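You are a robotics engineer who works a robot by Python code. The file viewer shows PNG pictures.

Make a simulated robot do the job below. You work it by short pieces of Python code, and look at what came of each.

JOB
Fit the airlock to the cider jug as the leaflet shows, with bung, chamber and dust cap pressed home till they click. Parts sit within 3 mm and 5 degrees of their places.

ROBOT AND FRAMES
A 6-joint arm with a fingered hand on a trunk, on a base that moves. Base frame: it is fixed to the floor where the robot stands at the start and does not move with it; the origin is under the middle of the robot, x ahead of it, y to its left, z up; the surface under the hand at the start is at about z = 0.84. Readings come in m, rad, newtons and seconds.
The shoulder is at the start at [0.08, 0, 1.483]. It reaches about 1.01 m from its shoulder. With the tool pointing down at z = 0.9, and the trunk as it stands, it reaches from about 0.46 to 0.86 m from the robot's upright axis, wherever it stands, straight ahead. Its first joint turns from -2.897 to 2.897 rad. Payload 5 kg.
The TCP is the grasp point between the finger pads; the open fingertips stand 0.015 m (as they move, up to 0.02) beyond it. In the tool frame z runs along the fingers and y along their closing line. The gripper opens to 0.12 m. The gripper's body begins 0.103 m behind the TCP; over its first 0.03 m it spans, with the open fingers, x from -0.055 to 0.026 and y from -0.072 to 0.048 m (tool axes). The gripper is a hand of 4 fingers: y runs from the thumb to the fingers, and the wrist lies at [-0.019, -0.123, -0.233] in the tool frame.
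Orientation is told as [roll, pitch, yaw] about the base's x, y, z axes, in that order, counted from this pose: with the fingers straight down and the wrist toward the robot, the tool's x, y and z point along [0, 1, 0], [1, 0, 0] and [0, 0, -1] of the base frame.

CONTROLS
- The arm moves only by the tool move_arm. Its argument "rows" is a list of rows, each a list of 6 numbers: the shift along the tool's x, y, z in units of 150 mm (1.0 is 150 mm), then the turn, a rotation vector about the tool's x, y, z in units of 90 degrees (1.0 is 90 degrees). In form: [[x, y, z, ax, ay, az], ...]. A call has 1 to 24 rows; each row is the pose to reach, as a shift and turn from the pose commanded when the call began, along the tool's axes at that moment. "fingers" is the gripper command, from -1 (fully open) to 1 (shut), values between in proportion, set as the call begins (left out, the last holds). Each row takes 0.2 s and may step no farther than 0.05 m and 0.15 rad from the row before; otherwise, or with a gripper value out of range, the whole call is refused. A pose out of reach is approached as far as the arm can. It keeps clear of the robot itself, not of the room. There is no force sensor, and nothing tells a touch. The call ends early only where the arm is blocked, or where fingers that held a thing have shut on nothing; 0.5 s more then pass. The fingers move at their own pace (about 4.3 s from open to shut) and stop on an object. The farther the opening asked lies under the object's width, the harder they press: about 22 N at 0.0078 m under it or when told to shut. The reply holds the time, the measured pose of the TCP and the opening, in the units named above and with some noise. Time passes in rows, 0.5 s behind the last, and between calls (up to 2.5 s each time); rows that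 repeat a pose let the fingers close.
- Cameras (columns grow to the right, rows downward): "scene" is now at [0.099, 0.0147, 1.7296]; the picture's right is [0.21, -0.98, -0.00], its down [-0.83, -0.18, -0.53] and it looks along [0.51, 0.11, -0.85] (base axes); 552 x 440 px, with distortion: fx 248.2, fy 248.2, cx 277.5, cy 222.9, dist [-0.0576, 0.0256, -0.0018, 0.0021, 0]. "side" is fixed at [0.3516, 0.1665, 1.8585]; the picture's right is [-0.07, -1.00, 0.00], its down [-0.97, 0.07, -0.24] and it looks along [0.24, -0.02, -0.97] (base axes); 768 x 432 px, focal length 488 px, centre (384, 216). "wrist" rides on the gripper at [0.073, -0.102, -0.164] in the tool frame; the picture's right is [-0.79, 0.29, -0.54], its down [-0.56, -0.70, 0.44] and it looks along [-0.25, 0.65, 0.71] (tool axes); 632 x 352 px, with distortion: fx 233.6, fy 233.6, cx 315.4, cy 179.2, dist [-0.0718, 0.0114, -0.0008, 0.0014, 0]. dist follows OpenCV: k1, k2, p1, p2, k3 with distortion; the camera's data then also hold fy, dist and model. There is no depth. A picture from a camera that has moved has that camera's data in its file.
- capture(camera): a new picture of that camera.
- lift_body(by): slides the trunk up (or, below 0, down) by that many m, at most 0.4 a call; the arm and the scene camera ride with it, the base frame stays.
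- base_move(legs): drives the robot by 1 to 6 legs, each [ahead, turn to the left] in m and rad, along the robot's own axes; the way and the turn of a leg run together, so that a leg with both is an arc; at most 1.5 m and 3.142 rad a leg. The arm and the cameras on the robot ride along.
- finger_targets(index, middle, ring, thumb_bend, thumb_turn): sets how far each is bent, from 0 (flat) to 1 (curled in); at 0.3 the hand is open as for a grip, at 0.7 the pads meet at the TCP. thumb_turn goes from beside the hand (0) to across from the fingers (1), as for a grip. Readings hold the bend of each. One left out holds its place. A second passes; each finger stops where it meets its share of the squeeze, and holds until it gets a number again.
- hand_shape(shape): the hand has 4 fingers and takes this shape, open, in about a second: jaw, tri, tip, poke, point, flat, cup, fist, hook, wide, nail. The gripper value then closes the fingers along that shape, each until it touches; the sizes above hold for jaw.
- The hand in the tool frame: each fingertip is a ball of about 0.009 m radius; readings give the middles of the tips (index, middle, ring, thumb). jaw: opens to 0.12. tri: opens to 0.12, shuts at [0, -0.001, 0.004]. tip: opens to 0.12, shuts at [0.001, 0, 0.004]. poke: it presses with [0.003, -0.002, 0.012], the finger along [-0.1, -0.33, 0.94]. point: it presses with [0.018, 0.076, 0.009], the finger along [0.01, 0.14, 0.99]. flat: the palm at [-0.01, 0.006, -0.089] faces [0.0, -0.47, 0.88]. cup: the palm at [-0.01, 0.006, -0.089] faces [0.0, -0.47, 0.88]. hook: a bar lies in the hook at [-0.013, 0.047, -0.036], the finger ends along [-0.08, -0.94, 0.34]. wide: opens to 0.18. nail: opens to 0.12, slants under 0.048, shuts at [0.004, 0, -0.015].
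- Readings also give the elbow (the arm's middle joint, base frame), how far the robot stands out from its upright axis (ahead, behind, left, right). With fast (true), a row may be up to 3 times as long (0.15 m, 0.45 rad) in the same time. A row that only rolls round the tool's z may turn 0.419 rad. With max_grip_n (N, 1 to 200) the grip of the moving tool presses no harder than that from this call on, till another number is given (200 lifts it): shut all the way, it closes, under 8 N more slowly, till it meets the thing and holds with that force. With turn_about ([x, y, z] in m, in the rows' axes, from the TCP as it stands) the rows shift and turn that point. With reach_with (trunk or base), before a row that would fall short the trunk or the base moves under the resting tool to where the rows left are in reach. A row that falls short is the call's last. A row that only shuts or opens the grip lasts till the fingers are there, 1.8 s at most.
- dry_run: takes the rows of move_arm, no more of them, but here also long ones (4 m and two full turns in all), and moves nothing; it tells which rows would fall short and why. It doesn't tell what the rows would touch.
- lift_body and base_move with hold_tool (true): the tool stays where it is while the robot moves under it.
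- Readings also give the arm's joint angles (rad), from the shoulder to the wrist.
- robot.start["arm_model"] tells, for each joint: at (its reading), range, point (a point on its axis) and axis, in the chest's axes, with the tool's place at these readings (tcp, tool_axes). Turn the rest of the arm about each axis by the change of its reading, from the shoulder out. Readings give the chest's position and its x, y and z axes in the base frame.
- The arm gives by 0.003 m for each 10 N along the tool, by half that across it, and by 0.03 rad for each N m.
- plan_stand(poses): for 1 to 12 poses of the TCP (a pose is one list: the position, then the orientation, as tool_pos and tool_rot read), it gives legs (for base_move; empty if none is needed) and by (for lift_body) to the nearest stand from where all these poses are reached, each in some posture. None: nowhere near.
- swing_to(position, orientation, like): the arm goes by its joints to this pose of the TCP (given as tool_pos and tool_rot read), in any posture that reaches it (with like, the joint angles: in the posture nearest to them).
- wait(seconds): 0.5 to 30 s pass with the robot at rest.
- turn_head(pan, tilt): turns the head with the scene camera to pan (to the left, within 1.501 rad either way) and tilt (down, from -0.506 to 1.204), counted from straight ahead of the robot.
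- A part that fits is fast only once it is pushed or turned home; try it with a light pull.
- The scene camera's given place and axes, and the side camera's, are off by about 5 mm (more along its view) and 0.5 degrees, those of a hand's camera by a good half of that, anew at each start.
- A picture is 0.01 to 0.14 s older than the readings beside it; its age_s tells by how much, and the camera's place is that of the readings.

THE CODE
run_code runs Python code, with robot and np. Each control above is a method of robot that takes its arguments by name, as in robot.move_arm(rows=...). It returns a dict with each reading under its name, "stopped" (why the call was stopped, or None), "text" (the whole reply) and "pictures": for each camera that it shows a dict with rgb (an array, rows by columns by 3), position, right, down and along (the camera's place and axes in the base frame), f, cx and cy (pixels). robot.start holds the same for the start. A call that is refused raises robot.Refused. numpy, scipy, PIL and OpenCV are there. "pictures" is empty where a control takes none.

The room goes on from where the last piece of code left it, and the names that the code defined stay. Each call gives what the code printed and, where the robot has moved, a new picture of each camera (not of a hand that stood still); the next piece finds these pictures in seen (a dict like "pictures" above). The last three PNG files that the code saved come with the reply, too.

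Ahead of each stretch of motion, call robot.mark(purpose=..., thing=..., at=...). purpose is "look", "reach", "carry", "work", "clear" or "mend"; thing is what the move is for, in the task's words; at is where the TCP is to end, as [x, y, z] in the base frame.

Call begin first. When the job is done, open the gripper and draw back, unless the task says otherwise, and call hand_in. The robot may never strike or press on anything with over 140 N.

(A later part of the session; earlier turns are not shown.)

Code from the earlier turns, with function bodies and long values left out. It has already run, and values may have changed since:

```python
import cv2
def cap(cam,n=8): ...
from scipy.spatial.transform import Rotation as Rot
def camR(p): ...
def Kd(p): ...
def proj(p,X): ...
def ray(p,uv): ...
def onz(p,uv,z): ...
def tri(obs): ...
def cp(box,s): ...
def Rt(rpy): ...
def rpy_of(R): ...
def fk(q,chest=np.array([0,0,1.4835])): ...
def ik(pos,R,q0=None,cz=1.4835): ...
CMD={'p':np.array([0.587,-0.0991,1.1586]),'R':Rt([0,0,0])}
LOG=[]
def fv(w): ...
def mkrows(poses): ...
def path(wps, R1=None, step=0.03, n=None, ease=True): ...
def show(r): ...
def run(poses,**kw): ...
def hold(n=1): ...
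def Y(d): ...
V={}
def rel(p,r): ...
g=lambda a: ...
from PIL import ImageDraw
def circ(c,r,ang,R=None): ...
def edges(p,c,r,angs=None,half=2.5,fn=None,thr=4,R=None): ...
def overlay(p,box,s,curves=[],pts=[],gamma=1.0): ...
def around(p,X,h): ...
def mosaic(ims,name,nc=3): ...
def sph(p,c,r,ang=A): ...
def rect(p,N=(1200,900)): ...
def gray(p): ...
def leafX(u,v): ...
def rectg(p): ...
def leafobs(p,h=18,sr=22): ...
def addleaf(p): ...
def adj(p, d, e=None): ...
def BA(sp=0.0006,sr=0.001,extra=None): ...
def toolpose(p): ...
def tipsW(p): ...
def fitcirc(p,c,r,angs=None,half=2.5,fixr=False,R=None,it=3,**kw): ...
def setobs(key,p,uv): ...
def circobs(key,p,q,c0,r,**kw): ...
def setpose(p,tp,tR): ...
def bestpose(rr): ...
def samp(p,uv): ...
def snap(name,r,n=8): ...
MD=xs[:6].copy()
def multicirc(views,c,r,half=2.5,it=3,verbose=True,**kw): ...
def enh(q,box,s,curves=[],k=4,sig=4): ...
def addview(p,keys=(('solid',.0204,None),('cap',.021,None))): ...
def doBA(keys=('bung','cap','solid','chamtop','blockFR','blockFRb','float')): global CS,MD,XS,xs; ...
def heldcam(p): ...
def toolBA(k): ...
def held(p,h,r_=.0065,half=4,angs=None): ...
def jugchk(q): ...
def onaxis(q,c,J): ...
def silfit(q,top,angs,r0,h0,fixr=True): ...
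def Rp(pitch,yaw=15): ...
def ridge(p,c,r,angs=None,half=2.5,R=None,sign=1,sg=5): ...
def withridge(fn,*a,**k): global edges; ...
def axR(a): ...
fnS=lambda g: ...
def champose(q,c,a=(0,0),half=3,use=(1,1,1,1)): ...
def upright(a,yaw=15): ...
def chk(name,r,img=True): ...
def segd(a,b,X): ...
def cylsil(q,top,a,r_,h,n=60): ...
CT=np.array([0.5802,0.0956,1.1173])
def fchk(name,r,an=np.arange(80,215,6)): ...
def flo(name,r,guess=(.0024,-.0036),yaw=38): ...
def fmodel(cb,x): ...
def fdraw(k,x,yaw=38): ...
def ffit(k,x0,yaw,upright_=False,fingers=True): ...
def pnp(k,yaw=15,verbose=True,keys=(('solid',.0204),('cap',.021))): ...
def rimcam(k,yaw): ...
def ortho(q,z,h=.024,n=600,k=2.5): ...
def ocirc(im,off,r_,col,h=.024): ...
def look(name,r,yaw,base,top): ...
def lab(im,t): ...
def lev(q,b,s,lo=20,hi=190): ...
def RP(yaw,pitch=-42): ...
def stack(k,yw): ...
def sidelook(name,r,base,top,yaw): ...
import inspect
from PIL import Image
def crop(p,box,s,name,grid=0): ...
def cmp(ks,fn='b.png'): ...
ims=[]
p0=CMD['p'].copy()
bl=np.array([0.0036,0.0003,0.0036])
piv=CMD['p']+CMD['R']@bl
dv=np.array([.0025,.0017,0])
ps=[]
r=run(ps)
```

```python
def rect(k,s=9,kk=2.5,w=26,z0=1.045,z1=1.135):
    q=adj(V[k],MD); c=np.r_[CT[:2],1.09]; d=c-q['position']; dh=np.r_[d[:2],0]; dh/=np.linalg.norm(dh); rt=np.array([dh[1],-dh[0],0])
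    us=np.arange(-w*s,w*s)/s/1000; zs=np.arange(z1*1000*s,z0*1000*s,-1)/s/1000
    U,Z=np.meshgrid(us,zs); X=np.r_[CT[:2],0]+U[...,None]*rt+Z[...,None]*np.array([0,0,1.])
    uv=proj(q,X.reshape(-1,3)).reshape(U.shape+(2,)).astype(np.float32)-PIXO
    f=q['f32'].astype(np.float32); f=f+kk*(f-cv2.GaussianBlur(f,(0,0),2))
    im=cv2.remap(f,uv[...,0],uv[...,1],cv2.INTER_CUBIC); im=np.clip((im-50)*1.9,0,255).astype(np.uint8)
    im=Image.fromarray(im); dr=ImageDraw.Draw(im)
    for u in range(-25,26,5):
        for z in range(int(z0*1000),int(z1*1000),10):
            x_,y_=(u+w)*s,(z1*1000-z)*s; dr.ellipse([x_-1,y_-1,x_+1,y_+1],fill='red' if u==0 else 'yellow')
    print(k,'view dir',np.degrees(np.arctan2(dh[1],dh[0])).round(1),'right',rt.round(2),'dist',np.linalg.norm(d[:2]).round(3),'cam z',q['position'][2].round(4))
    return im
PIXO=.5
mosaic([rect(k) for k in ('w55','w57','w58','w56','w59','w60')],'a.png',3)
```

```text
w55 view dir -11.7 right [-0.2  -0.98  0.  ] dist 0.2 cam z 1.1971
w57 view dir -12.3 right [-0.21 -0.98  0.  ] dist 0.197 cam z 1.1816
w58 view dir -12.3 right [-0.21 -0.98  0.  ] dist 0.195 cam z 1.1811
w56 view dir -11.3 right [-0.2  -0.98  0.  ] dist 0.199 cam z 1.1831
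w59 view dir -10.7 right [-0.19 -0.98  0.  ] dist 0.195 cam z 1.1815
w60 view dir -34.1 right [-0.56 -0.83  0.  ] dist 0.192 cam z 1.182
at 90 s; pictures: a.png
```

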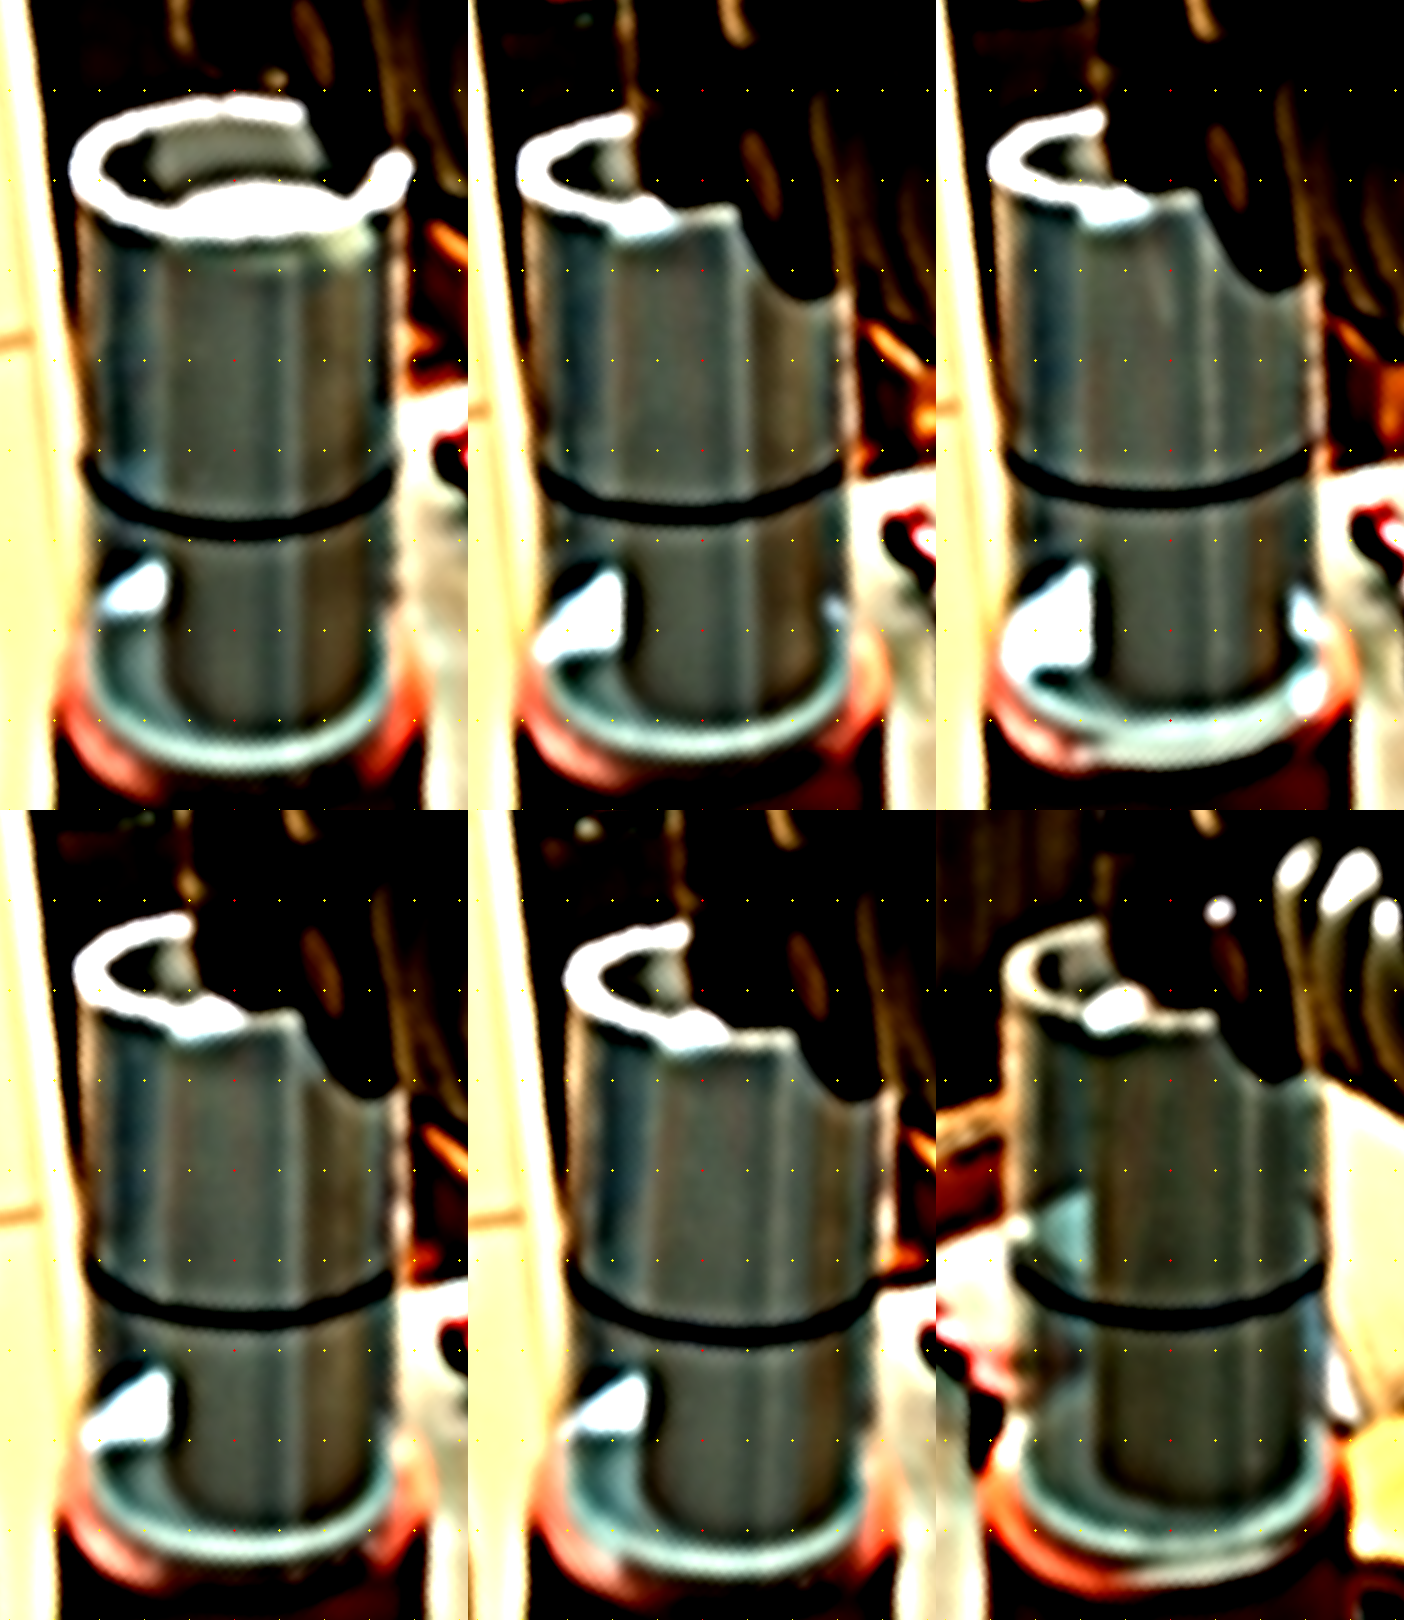

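```python
p0=CMD['p'].copy(); dv=np.array([-.0047,.0023,0])
robot.mark(purpose='mend',thing='float',at=[float(v) for v in p0+dv])
r=run([(p0+dv*u,CMD['R']) for u in (.35,.7,1)])
print(r['bend'],r['fingertips'][0])
sidelook('w61',r,(-1.35,-2.7),(-1.35,-2.7),-14); mosaic([rect(k,kk=1.5) for k in ('w59','w60','w61')],'b.png',3)
```

```text
t 91.6 stopped None pos [0.5755, 0.0912, 1.1232] rot [0.005, -0.701, -0.249] w 0.0
  cmd [0.5755 0.092  1.122 ] [-0.     -0.6981 -0.2443] err mm [ 0.  -0.8  1.2]
  tips [[0.004, 0.0001, 0.0029], [-0.0121, -0.004, -0.0555], [-0.0332, -0.0083, -0.0646], [0.0082, -0.0041, -0.0491]] bend [0.71, 0.93, 0.95, 1.0, 1.0] chest [-0.0009, 0.0002, 1.5205] q [-0.48, -0.19, 0.0, 2.196, -0.902, -0.967, 0.822]
[0.71, 0.93, 0.95, 1.0, 1.0] [0.004, 0.0001, 0.0029]
  tool best [0.5752 0.0916 1.1229] [ 0.0049 -0.7004 -0.2486] given [0.5765 0.0926 1.1218] [ 0.0054 -0.6984 -0.2465]
tool [0.5761 0.0927 1.1247] ball [-1.2  0.6] 1.1226
w59 view dir -10.7 right [-0.19 -0.98  0.  ] dist 0.195 cam z 1.1815
w60 view dir -34.1 right [-0.56 -0.83  0.  ] dist 0.192 cam z 1.182
w61 view dir -33.8 right [-0.56 -0.83  0.  ] dist 0.197 cam z 1.1825
at 92 s; pictures: scene, wrist, side, a.png, b.png
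```

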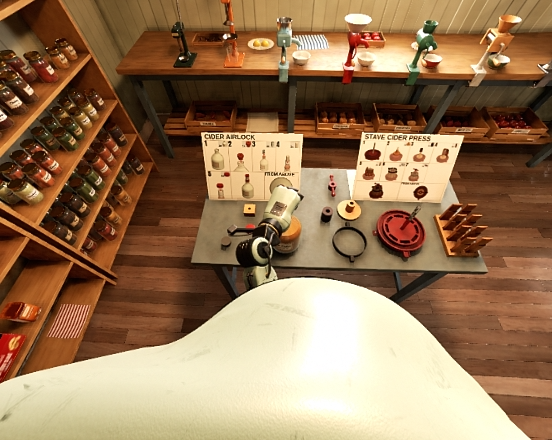

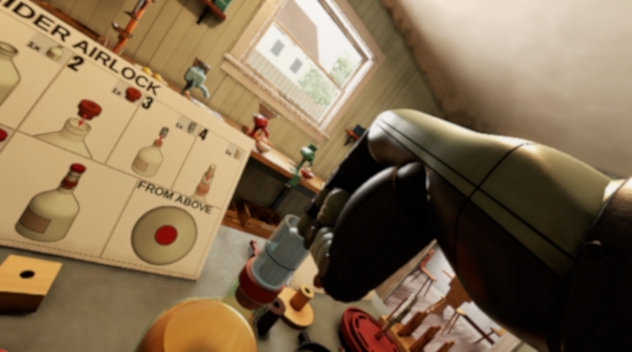

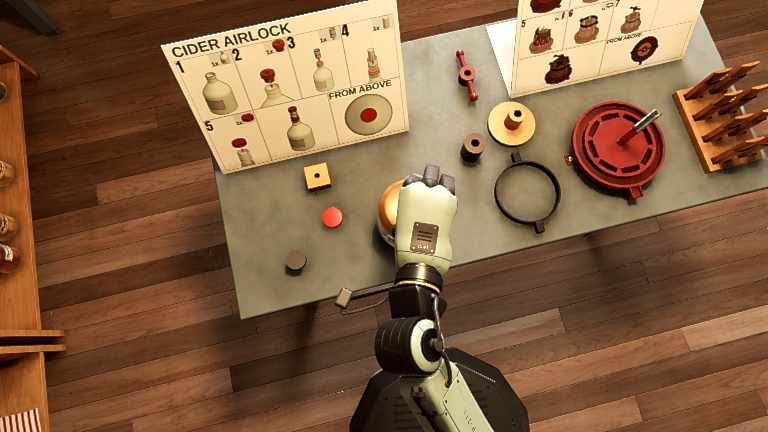

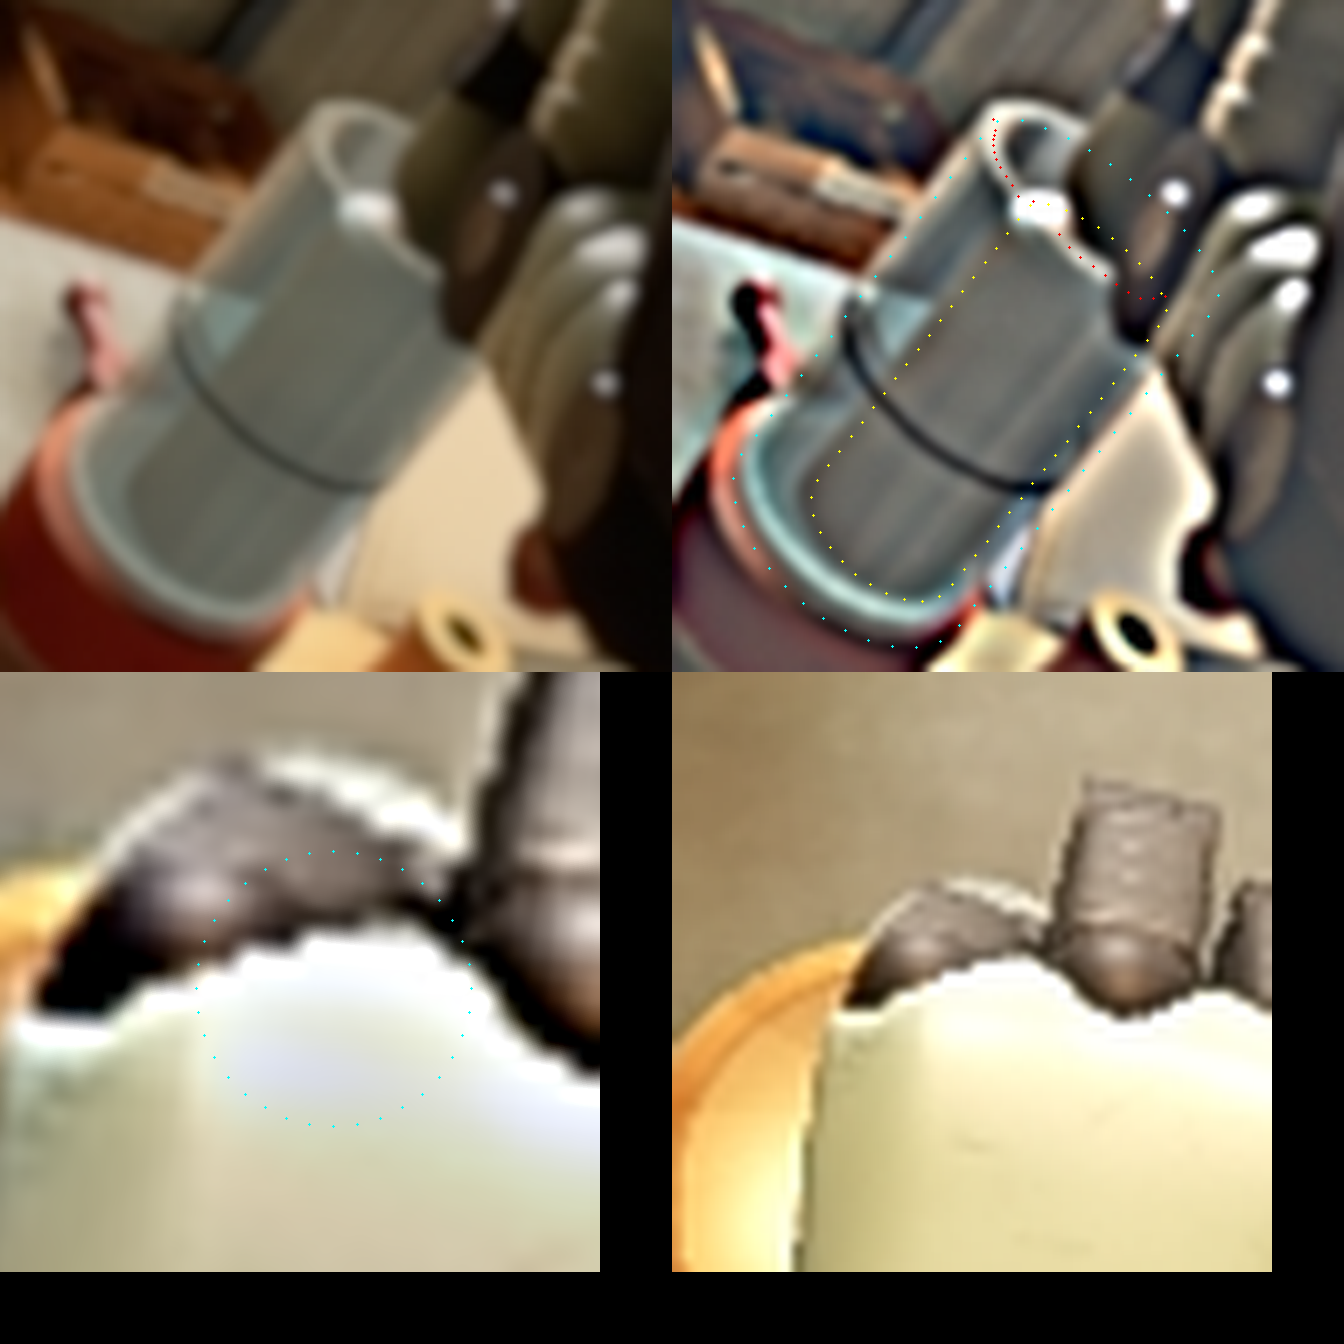

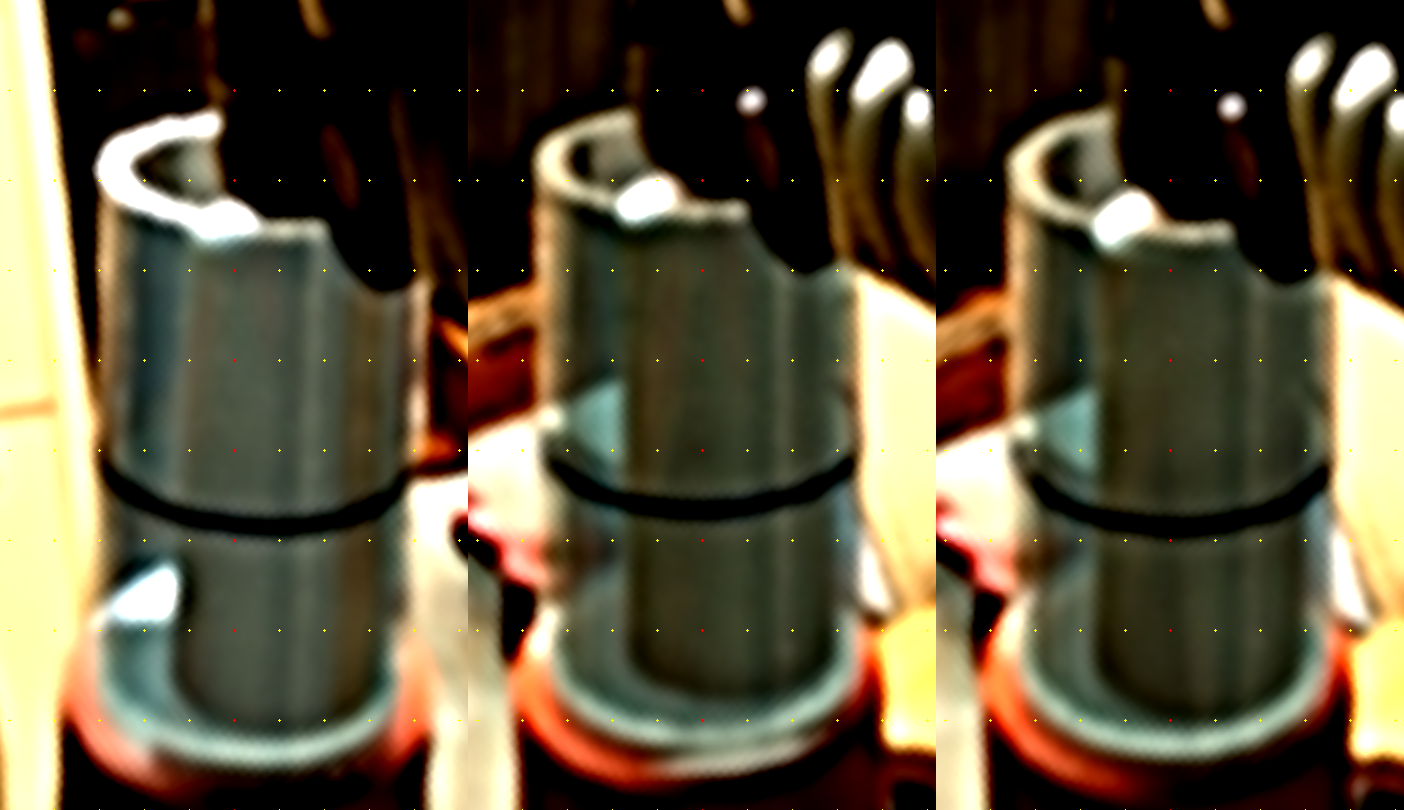

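```python
def twist(y0,y1,dv,n):
    piv=CMD['p']+CMD['R']@bl; ps=[]
    for u in np.arange(1,n+1)/n:
        s_=.5*u+.5*u*u*(3-2*u); R=RP(y0+(y1-y0)*s_,-40); ps.append((piv+np.array(dv)*s_-R@bl,R))
    return ps
ps=twist(-14,8,[.0024,.0019,0],8)
robot.mark(purpose='mend',thing='float',at=[float(v) for v in ps[-1][0]])
r=run(ps)
print(r['bend'],r['fingertips'][0])
sidelook('w62',r,(-1,-1),(-1,-1),8); mosaic([rect(k,kk=1.5) for k in ('w56','w61','w62')],'b.png',3)
```

```text
t 93.9 stopped None pos [0.5785, 0.0928, 1.1219] rot [0.003, -0.702, 0.141] w 0.0
  cmd [0.5792 0.0929 1.122 ] [-0.     -0.6981  0.1396] err mm [-0.7 -0.1 -0.1]
  tips [[0.0052, -0.0045, 0.0007], [-0.0121, -0.004, -0.0555], [-0.0332, -0.0083, -0.0646], [0.0082, -0.0041, -0.0491]] bend [0.73, 0.93, 0.95, 1.0, 1.0] chest [-0.0009, 0.0002, 1.5206] q [-0.148, -0.25, 0.0, 2.244, -0.01, -0.649, 0.01]
[0.73, 0.93, 0.95, 1.0, 1.0] [0.0052, -0.0045, 0.0007]
  tool best [0.5785 0.0927 1.1219] [ 0.0019 -0.7007  0.1411] given [0.5807 0.094  1.1232] [ 0.0017 -0.7024  0.1425]
tool [0.5787 0.0925 1.1235] ball [-5.2  1.7] 1.1201
w56 view dir -11.3 right [-0.2  -0.98  0.  ] dist 0.199 cam z 1.1831
w61 view dir -33.8 right [-0.56 -0.83  0.  ] dist 0.197 cam z 1.1825
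w62 view dir -12.4 right [-0.22 -0.98  0.  ] dist 0.196 cam z 1.1812
at 94 s; pictures: scene, wrist, side, a.png, b.png
```

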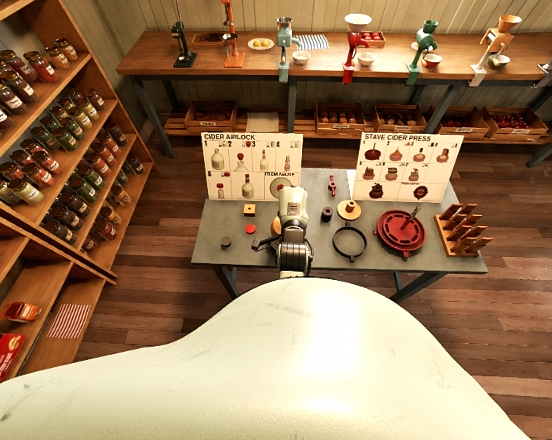

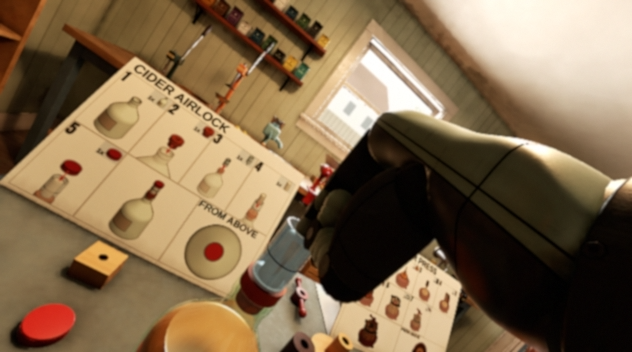

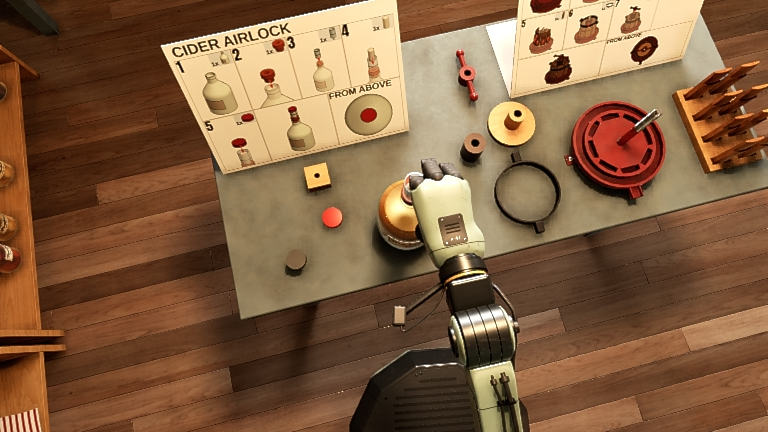

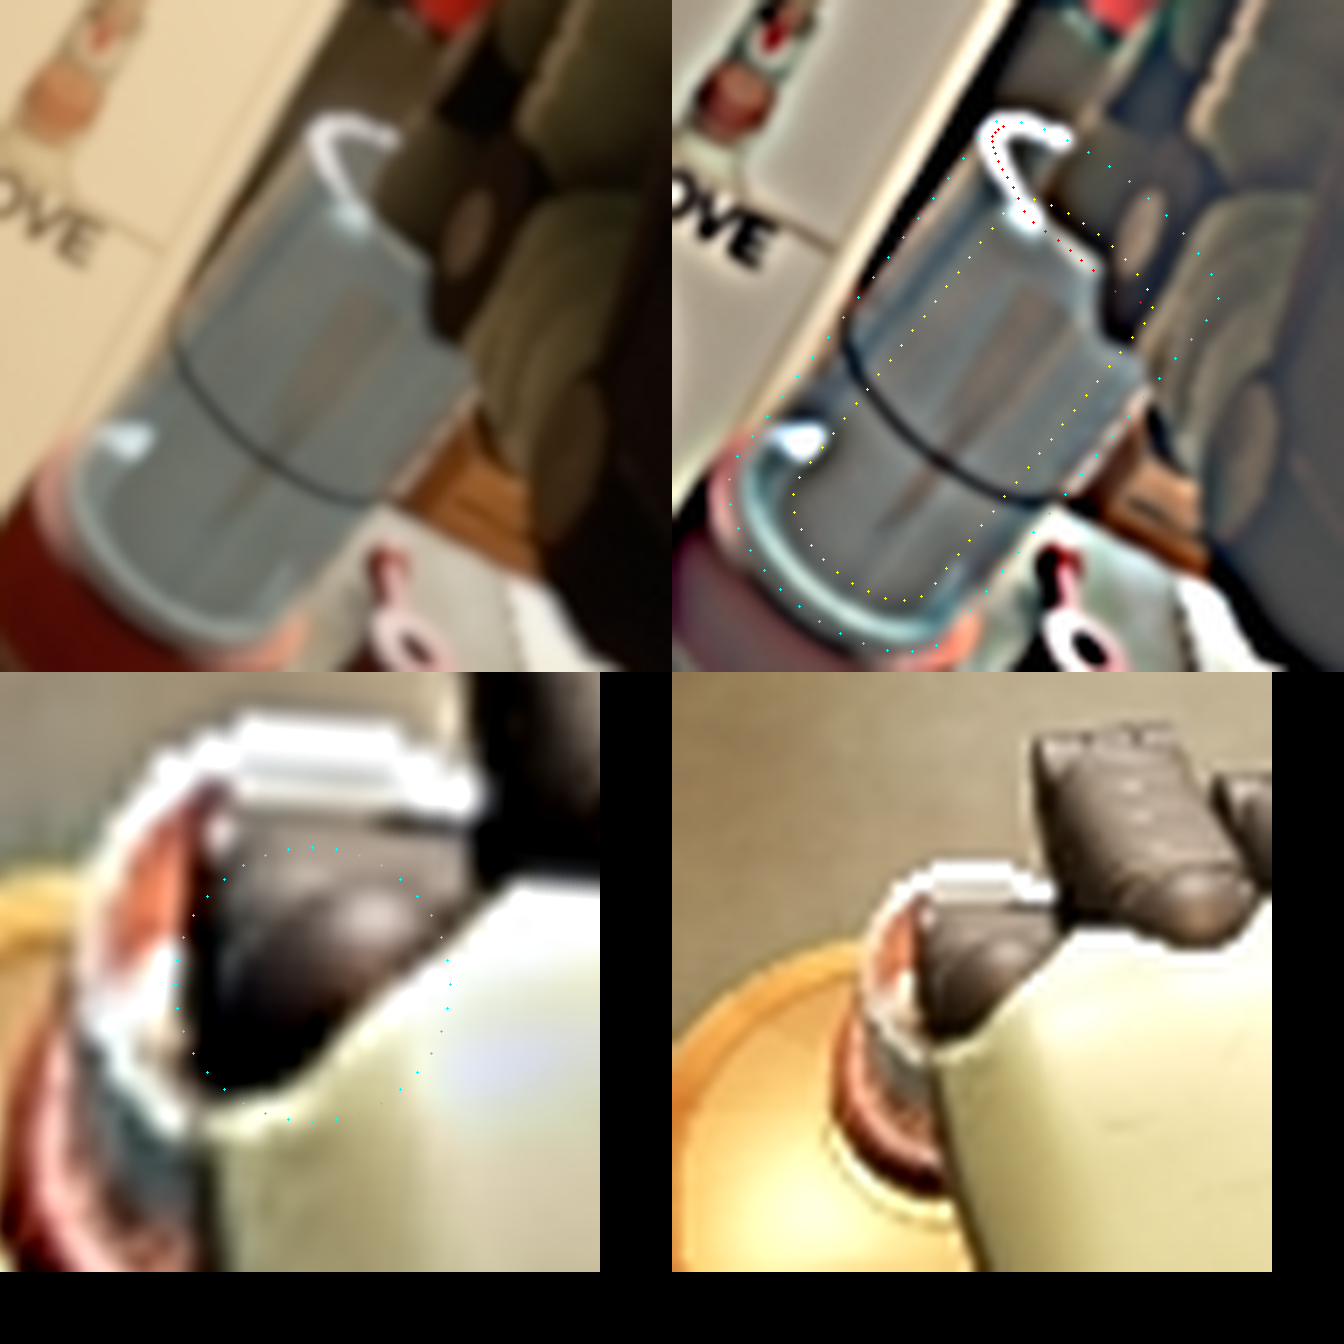

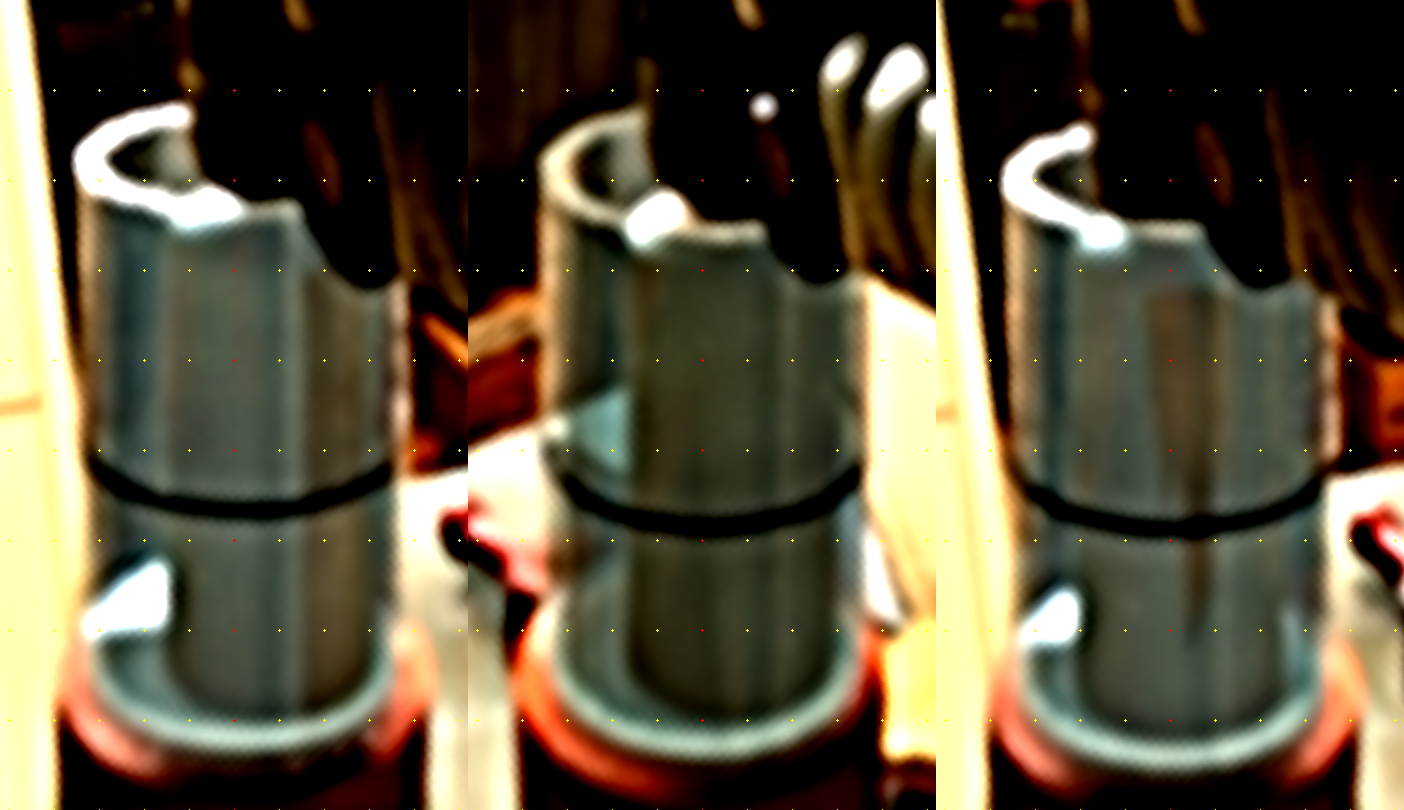

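```python
p0=CMD['p'].copy(); dv=np.array([.0012,.0028,-.0003]); R0=CMD['R']
pre=[(p0+dv*u,R0) for u in (.5,1)]
CMD['p']=p0+dv; ps=twist(8,27,[.0028,0,0],7); CMD['p']=p0
robot.mark(purpose='mend',thing='float',at=[float(v) for v in ps[-1][0]])
r=run(pre+ps)
print(r['bend'],r['fingertips'][0])
sidelook('w63',r,(0,0),(0,0),27); mosaic([rect(k,kk=1.5) for k in ('w56','w62','w63')],'b.png',3)
```

```text
Traceback (most recent call last):
  File "code92", line 5, in <module>
    r=run(pre+ps)
  File "code6", line 33, in run
    r=robot.move_arm(rows=mkrows(poses),**kw)
Refused: row 3 steps farther than a row can; nothing moved
at 94 s; pictures: scene, wrist, side
```

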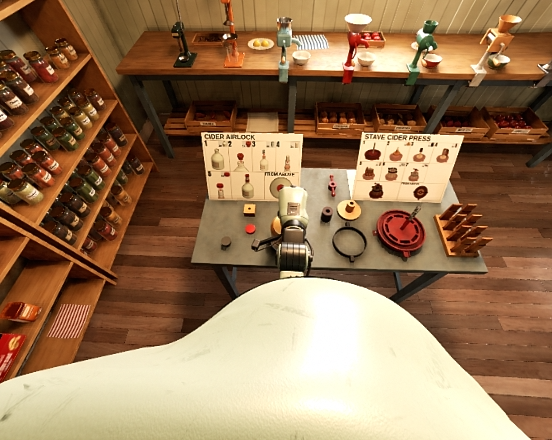

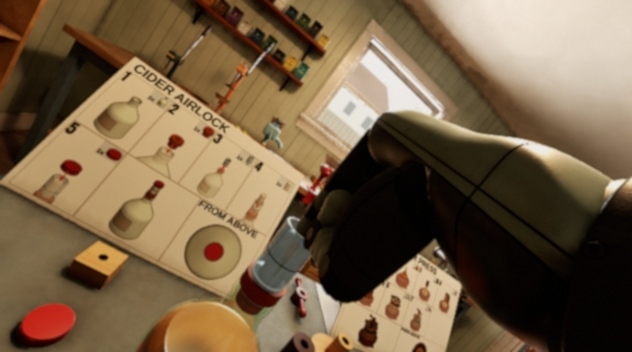

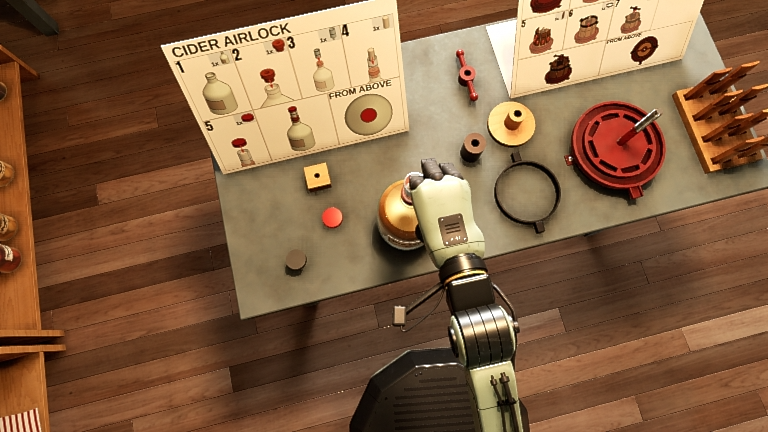

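```python
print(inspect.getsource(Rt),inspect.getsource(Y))
R0=np.array([[0,1,0],[1,0,0],[0,0,-1.]])
print(np.abs(RP(8,-40)-CMD['R']).max(),CMD['p'],LOG[-1][0]['p'],bl)
def safe(ps,dmax,amax):
    for p_,R_ in ps:
        assert np.linalg.norm(p_-CMD['p'])<dmax and np.linalg.norm(Rot.from_matrix(CMD['R'].T@R_).as_rotvec())<amax
    return ps
```

```text
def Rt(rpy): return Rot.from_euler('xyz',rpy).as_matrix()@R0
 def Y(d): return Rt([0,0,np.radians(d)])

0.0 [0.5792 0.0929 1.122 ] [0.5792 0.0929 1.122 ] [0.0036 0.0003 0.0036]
at 94 s; pictures: none, as the robot has not moved
```

```python
p0=CMD['p'].copy(); dv=np.array([.0012,.0028,-.0003]); bl=np.array([.0048,-.003,.0015])
pre=[(p0+dv*u,CMD['R']) for u in (.5,1)]
CMD['p']=p0+dv; ps=twist(8,27,[.0028,0,0],7); CMD['p']=p0
robot.mark(purpose='mend',thing='float',at=[float(v) for v in ps[-1][0]])
r=run(safe(pre+ps,.01,.4))
print(r['bend'],r['fingertips'][0])
sidelook('w63',r,(0,0),(0,0),27); mosaic([rect(k,kk=1.5) for k in ('w56','w62','w63')],'b.png',3)
```

```text
t 96.2 stopped None pos [0.5839, 0.0965, 1.1229] rot [-0.002, -0.7, 0.475] w 0.0
  cmd [0.5846 0.0966 1.1217] [ 0.     -0.6981  0.4712] err mm [-0.7 -0.1  1.2]
  tips [[0.0054, -0.0082, 0.0003], [-0.0121, -0.004, -0.0555], [-0.0332, -0.0083, -0.0646], [0.0082, -0.0041, -0.0491]] bend [0.74, 0.93, 0.95, 1.0, 1.0] chest [-0.0008, 0.0001, 1.5214] q [0.108, -0.162, 0.0, 2.171, 0.775, -0.871, -0.709]
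[0.74, 0.93, 0.95, 1.0, 1.0] [0.0054, -0.0082, 0.0003]
  tool best [0.5837 0.0966 1.1234] [-0.0022 -0.7008  0.475 ] given [0.585  0.097  1.1244] [-0.0039 -0.7024  0.4776]
tool [0.5837 0.0968 1.124 ] ball [-4.3  3.2] 1.1185
w56 view dir -11.3 right [-0.2  -0.98  0.  ] dist 0.199 cam z 1.1831
w62 view dir -12.4 right [-0.22 -0.98  0.  ] dist 0.196 cam z 1.1812
w63 view dir 5.4 right [ 0.09 -1.    0.  ] dist 0.191 cam z 1.1825
at 96 s; pictures: scene, wrist, side, a.png, b.png
```

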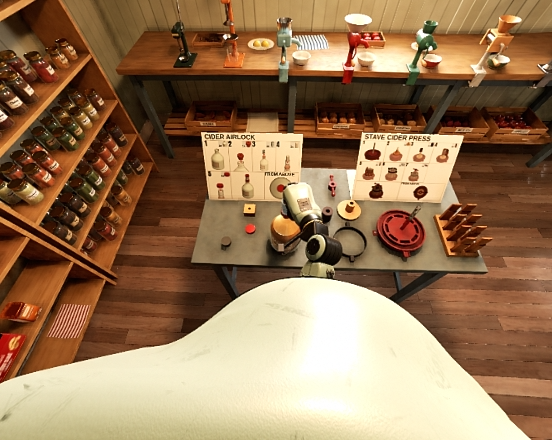

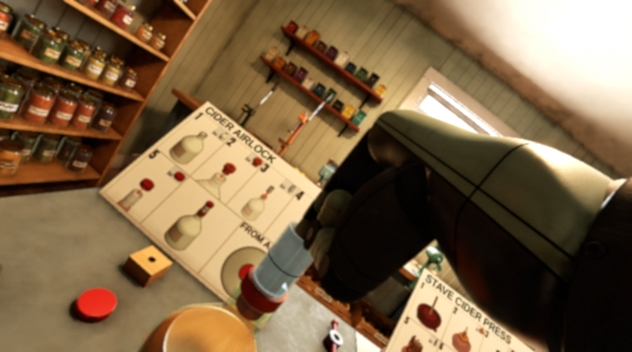

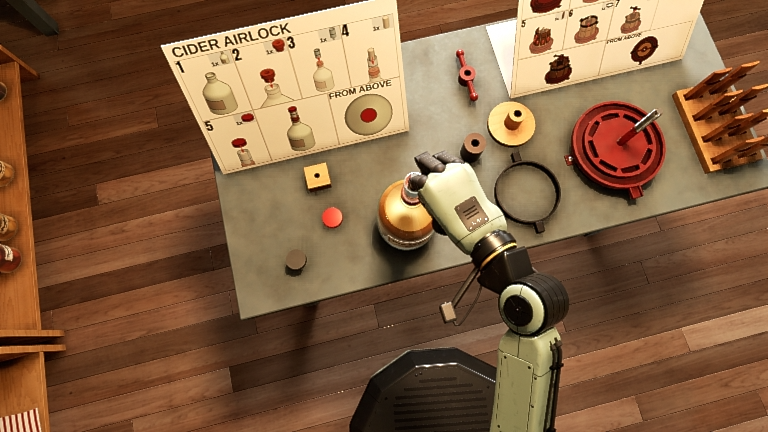

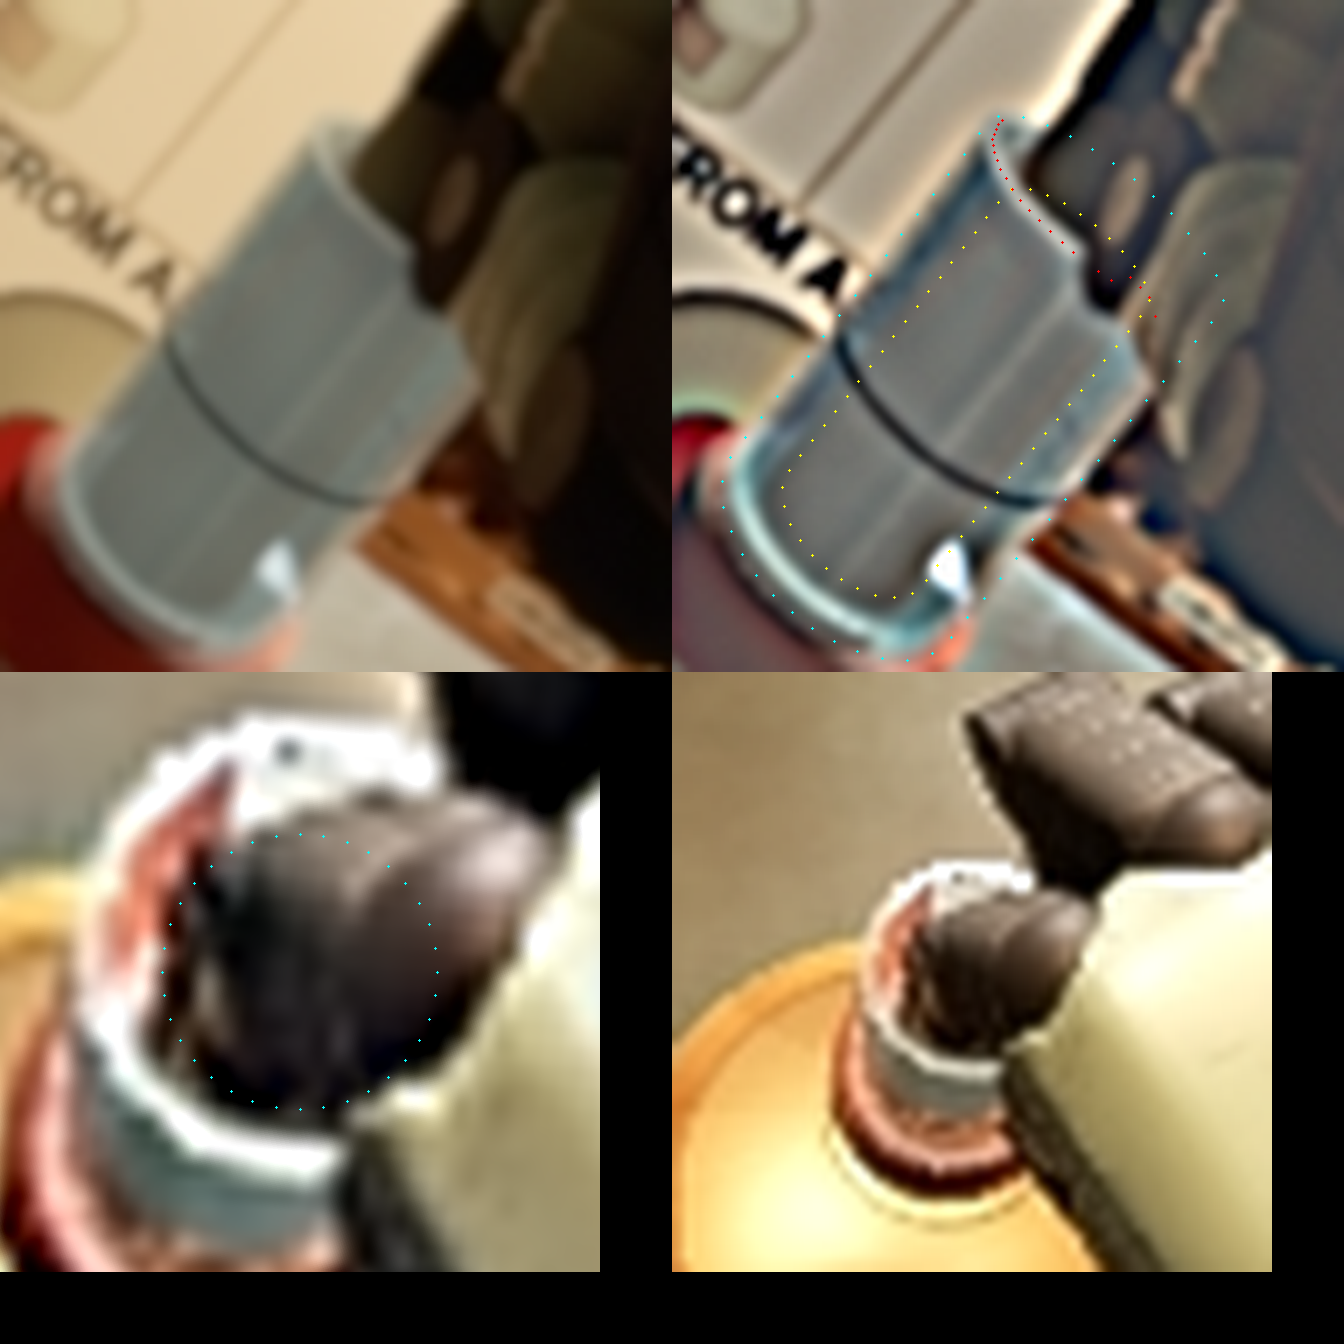

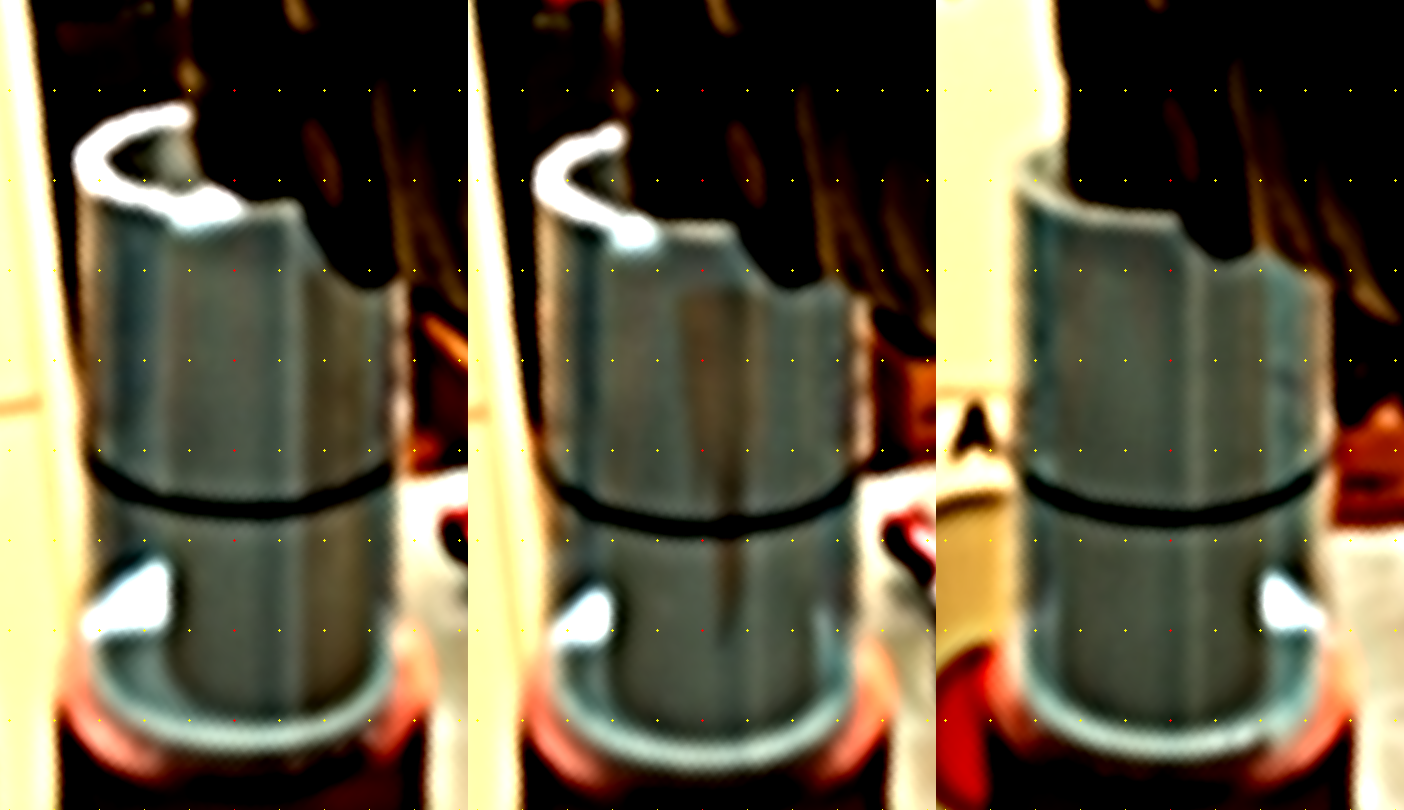

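```python
p0=CMD['p'].copy(); dv=np.array([.002,-.0025,0]); bl=np.array([.0052,-.007,.0006])
pre=[(p0+dv*u,CMD['R']) for u in (.5,1)]
CMD['p']=p0+dv; ps=twist(27,14,[.0012,0,0],5); CMD['p']=p0
robot.mark(purpose='mend',thing='float',at=[float(v) for v in ps[-1][0]])
r=run(safe(pre+ps,.01,.4))
print(r['bend'],r['fingertips'][0])
sidelook('w64',r,(0,0),(0,0),14); mosaic([rect(k,kk=1.5) for k in ('w62','w63','w64')],'b.png',3)
```

```text
t 98.4 stopped None pos [0.5869, 0.0916, 1.1234] rot [0.001, -0.703, 0.246] w 0.0
  cmd [0.5871 0.0926 1.1217] [ 0.     -0.6981  0.2443] err mm [-0.2 -1.   1.7]
  tips [[0.0054, -0.0082, 0.0003], [-0.0121, -0.004, -0.0555], [-0.0332, -0.0083, -0.0646], [0.0082, -0.0041, -0.0491]] bend [0.74, 0.93, 0.95, 1.0, 1.0] chest [-0.001, -0.0001, 1.5208] q [-0.052, -0.218, 0.0, 2.222, 0.298, -0.684, -0.278]
[0.74, 0.93, 0.95, 1.0, 1.0] [0.0054, -0.0082, 0.0003]
  tool best [0.5866 0.0918 1.1235] [-0.0002 -0.7016  0.2453] given [0.5863 0.0936 1.123 ] [ 0.0011 -0.7014  0.2461]
tool [0.5867 0.0928 1.1241] ball [-0.7  0.9] 1.1185
w62 view dir -12.4 right [-0.22 -0.98  0.  ] dist 0.196 cam z 1.1812
w63 view dir 5.4 right [ 0.09 -1.    0.  ] dist 0.191 cam z 1.1825
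w64 view dir -6.6 right [-0.12 -0.99  0.  ] dist 0.188 cam z 1.1826
at 99 s; pictures: scene, wrist, side, a.png, b.png
```

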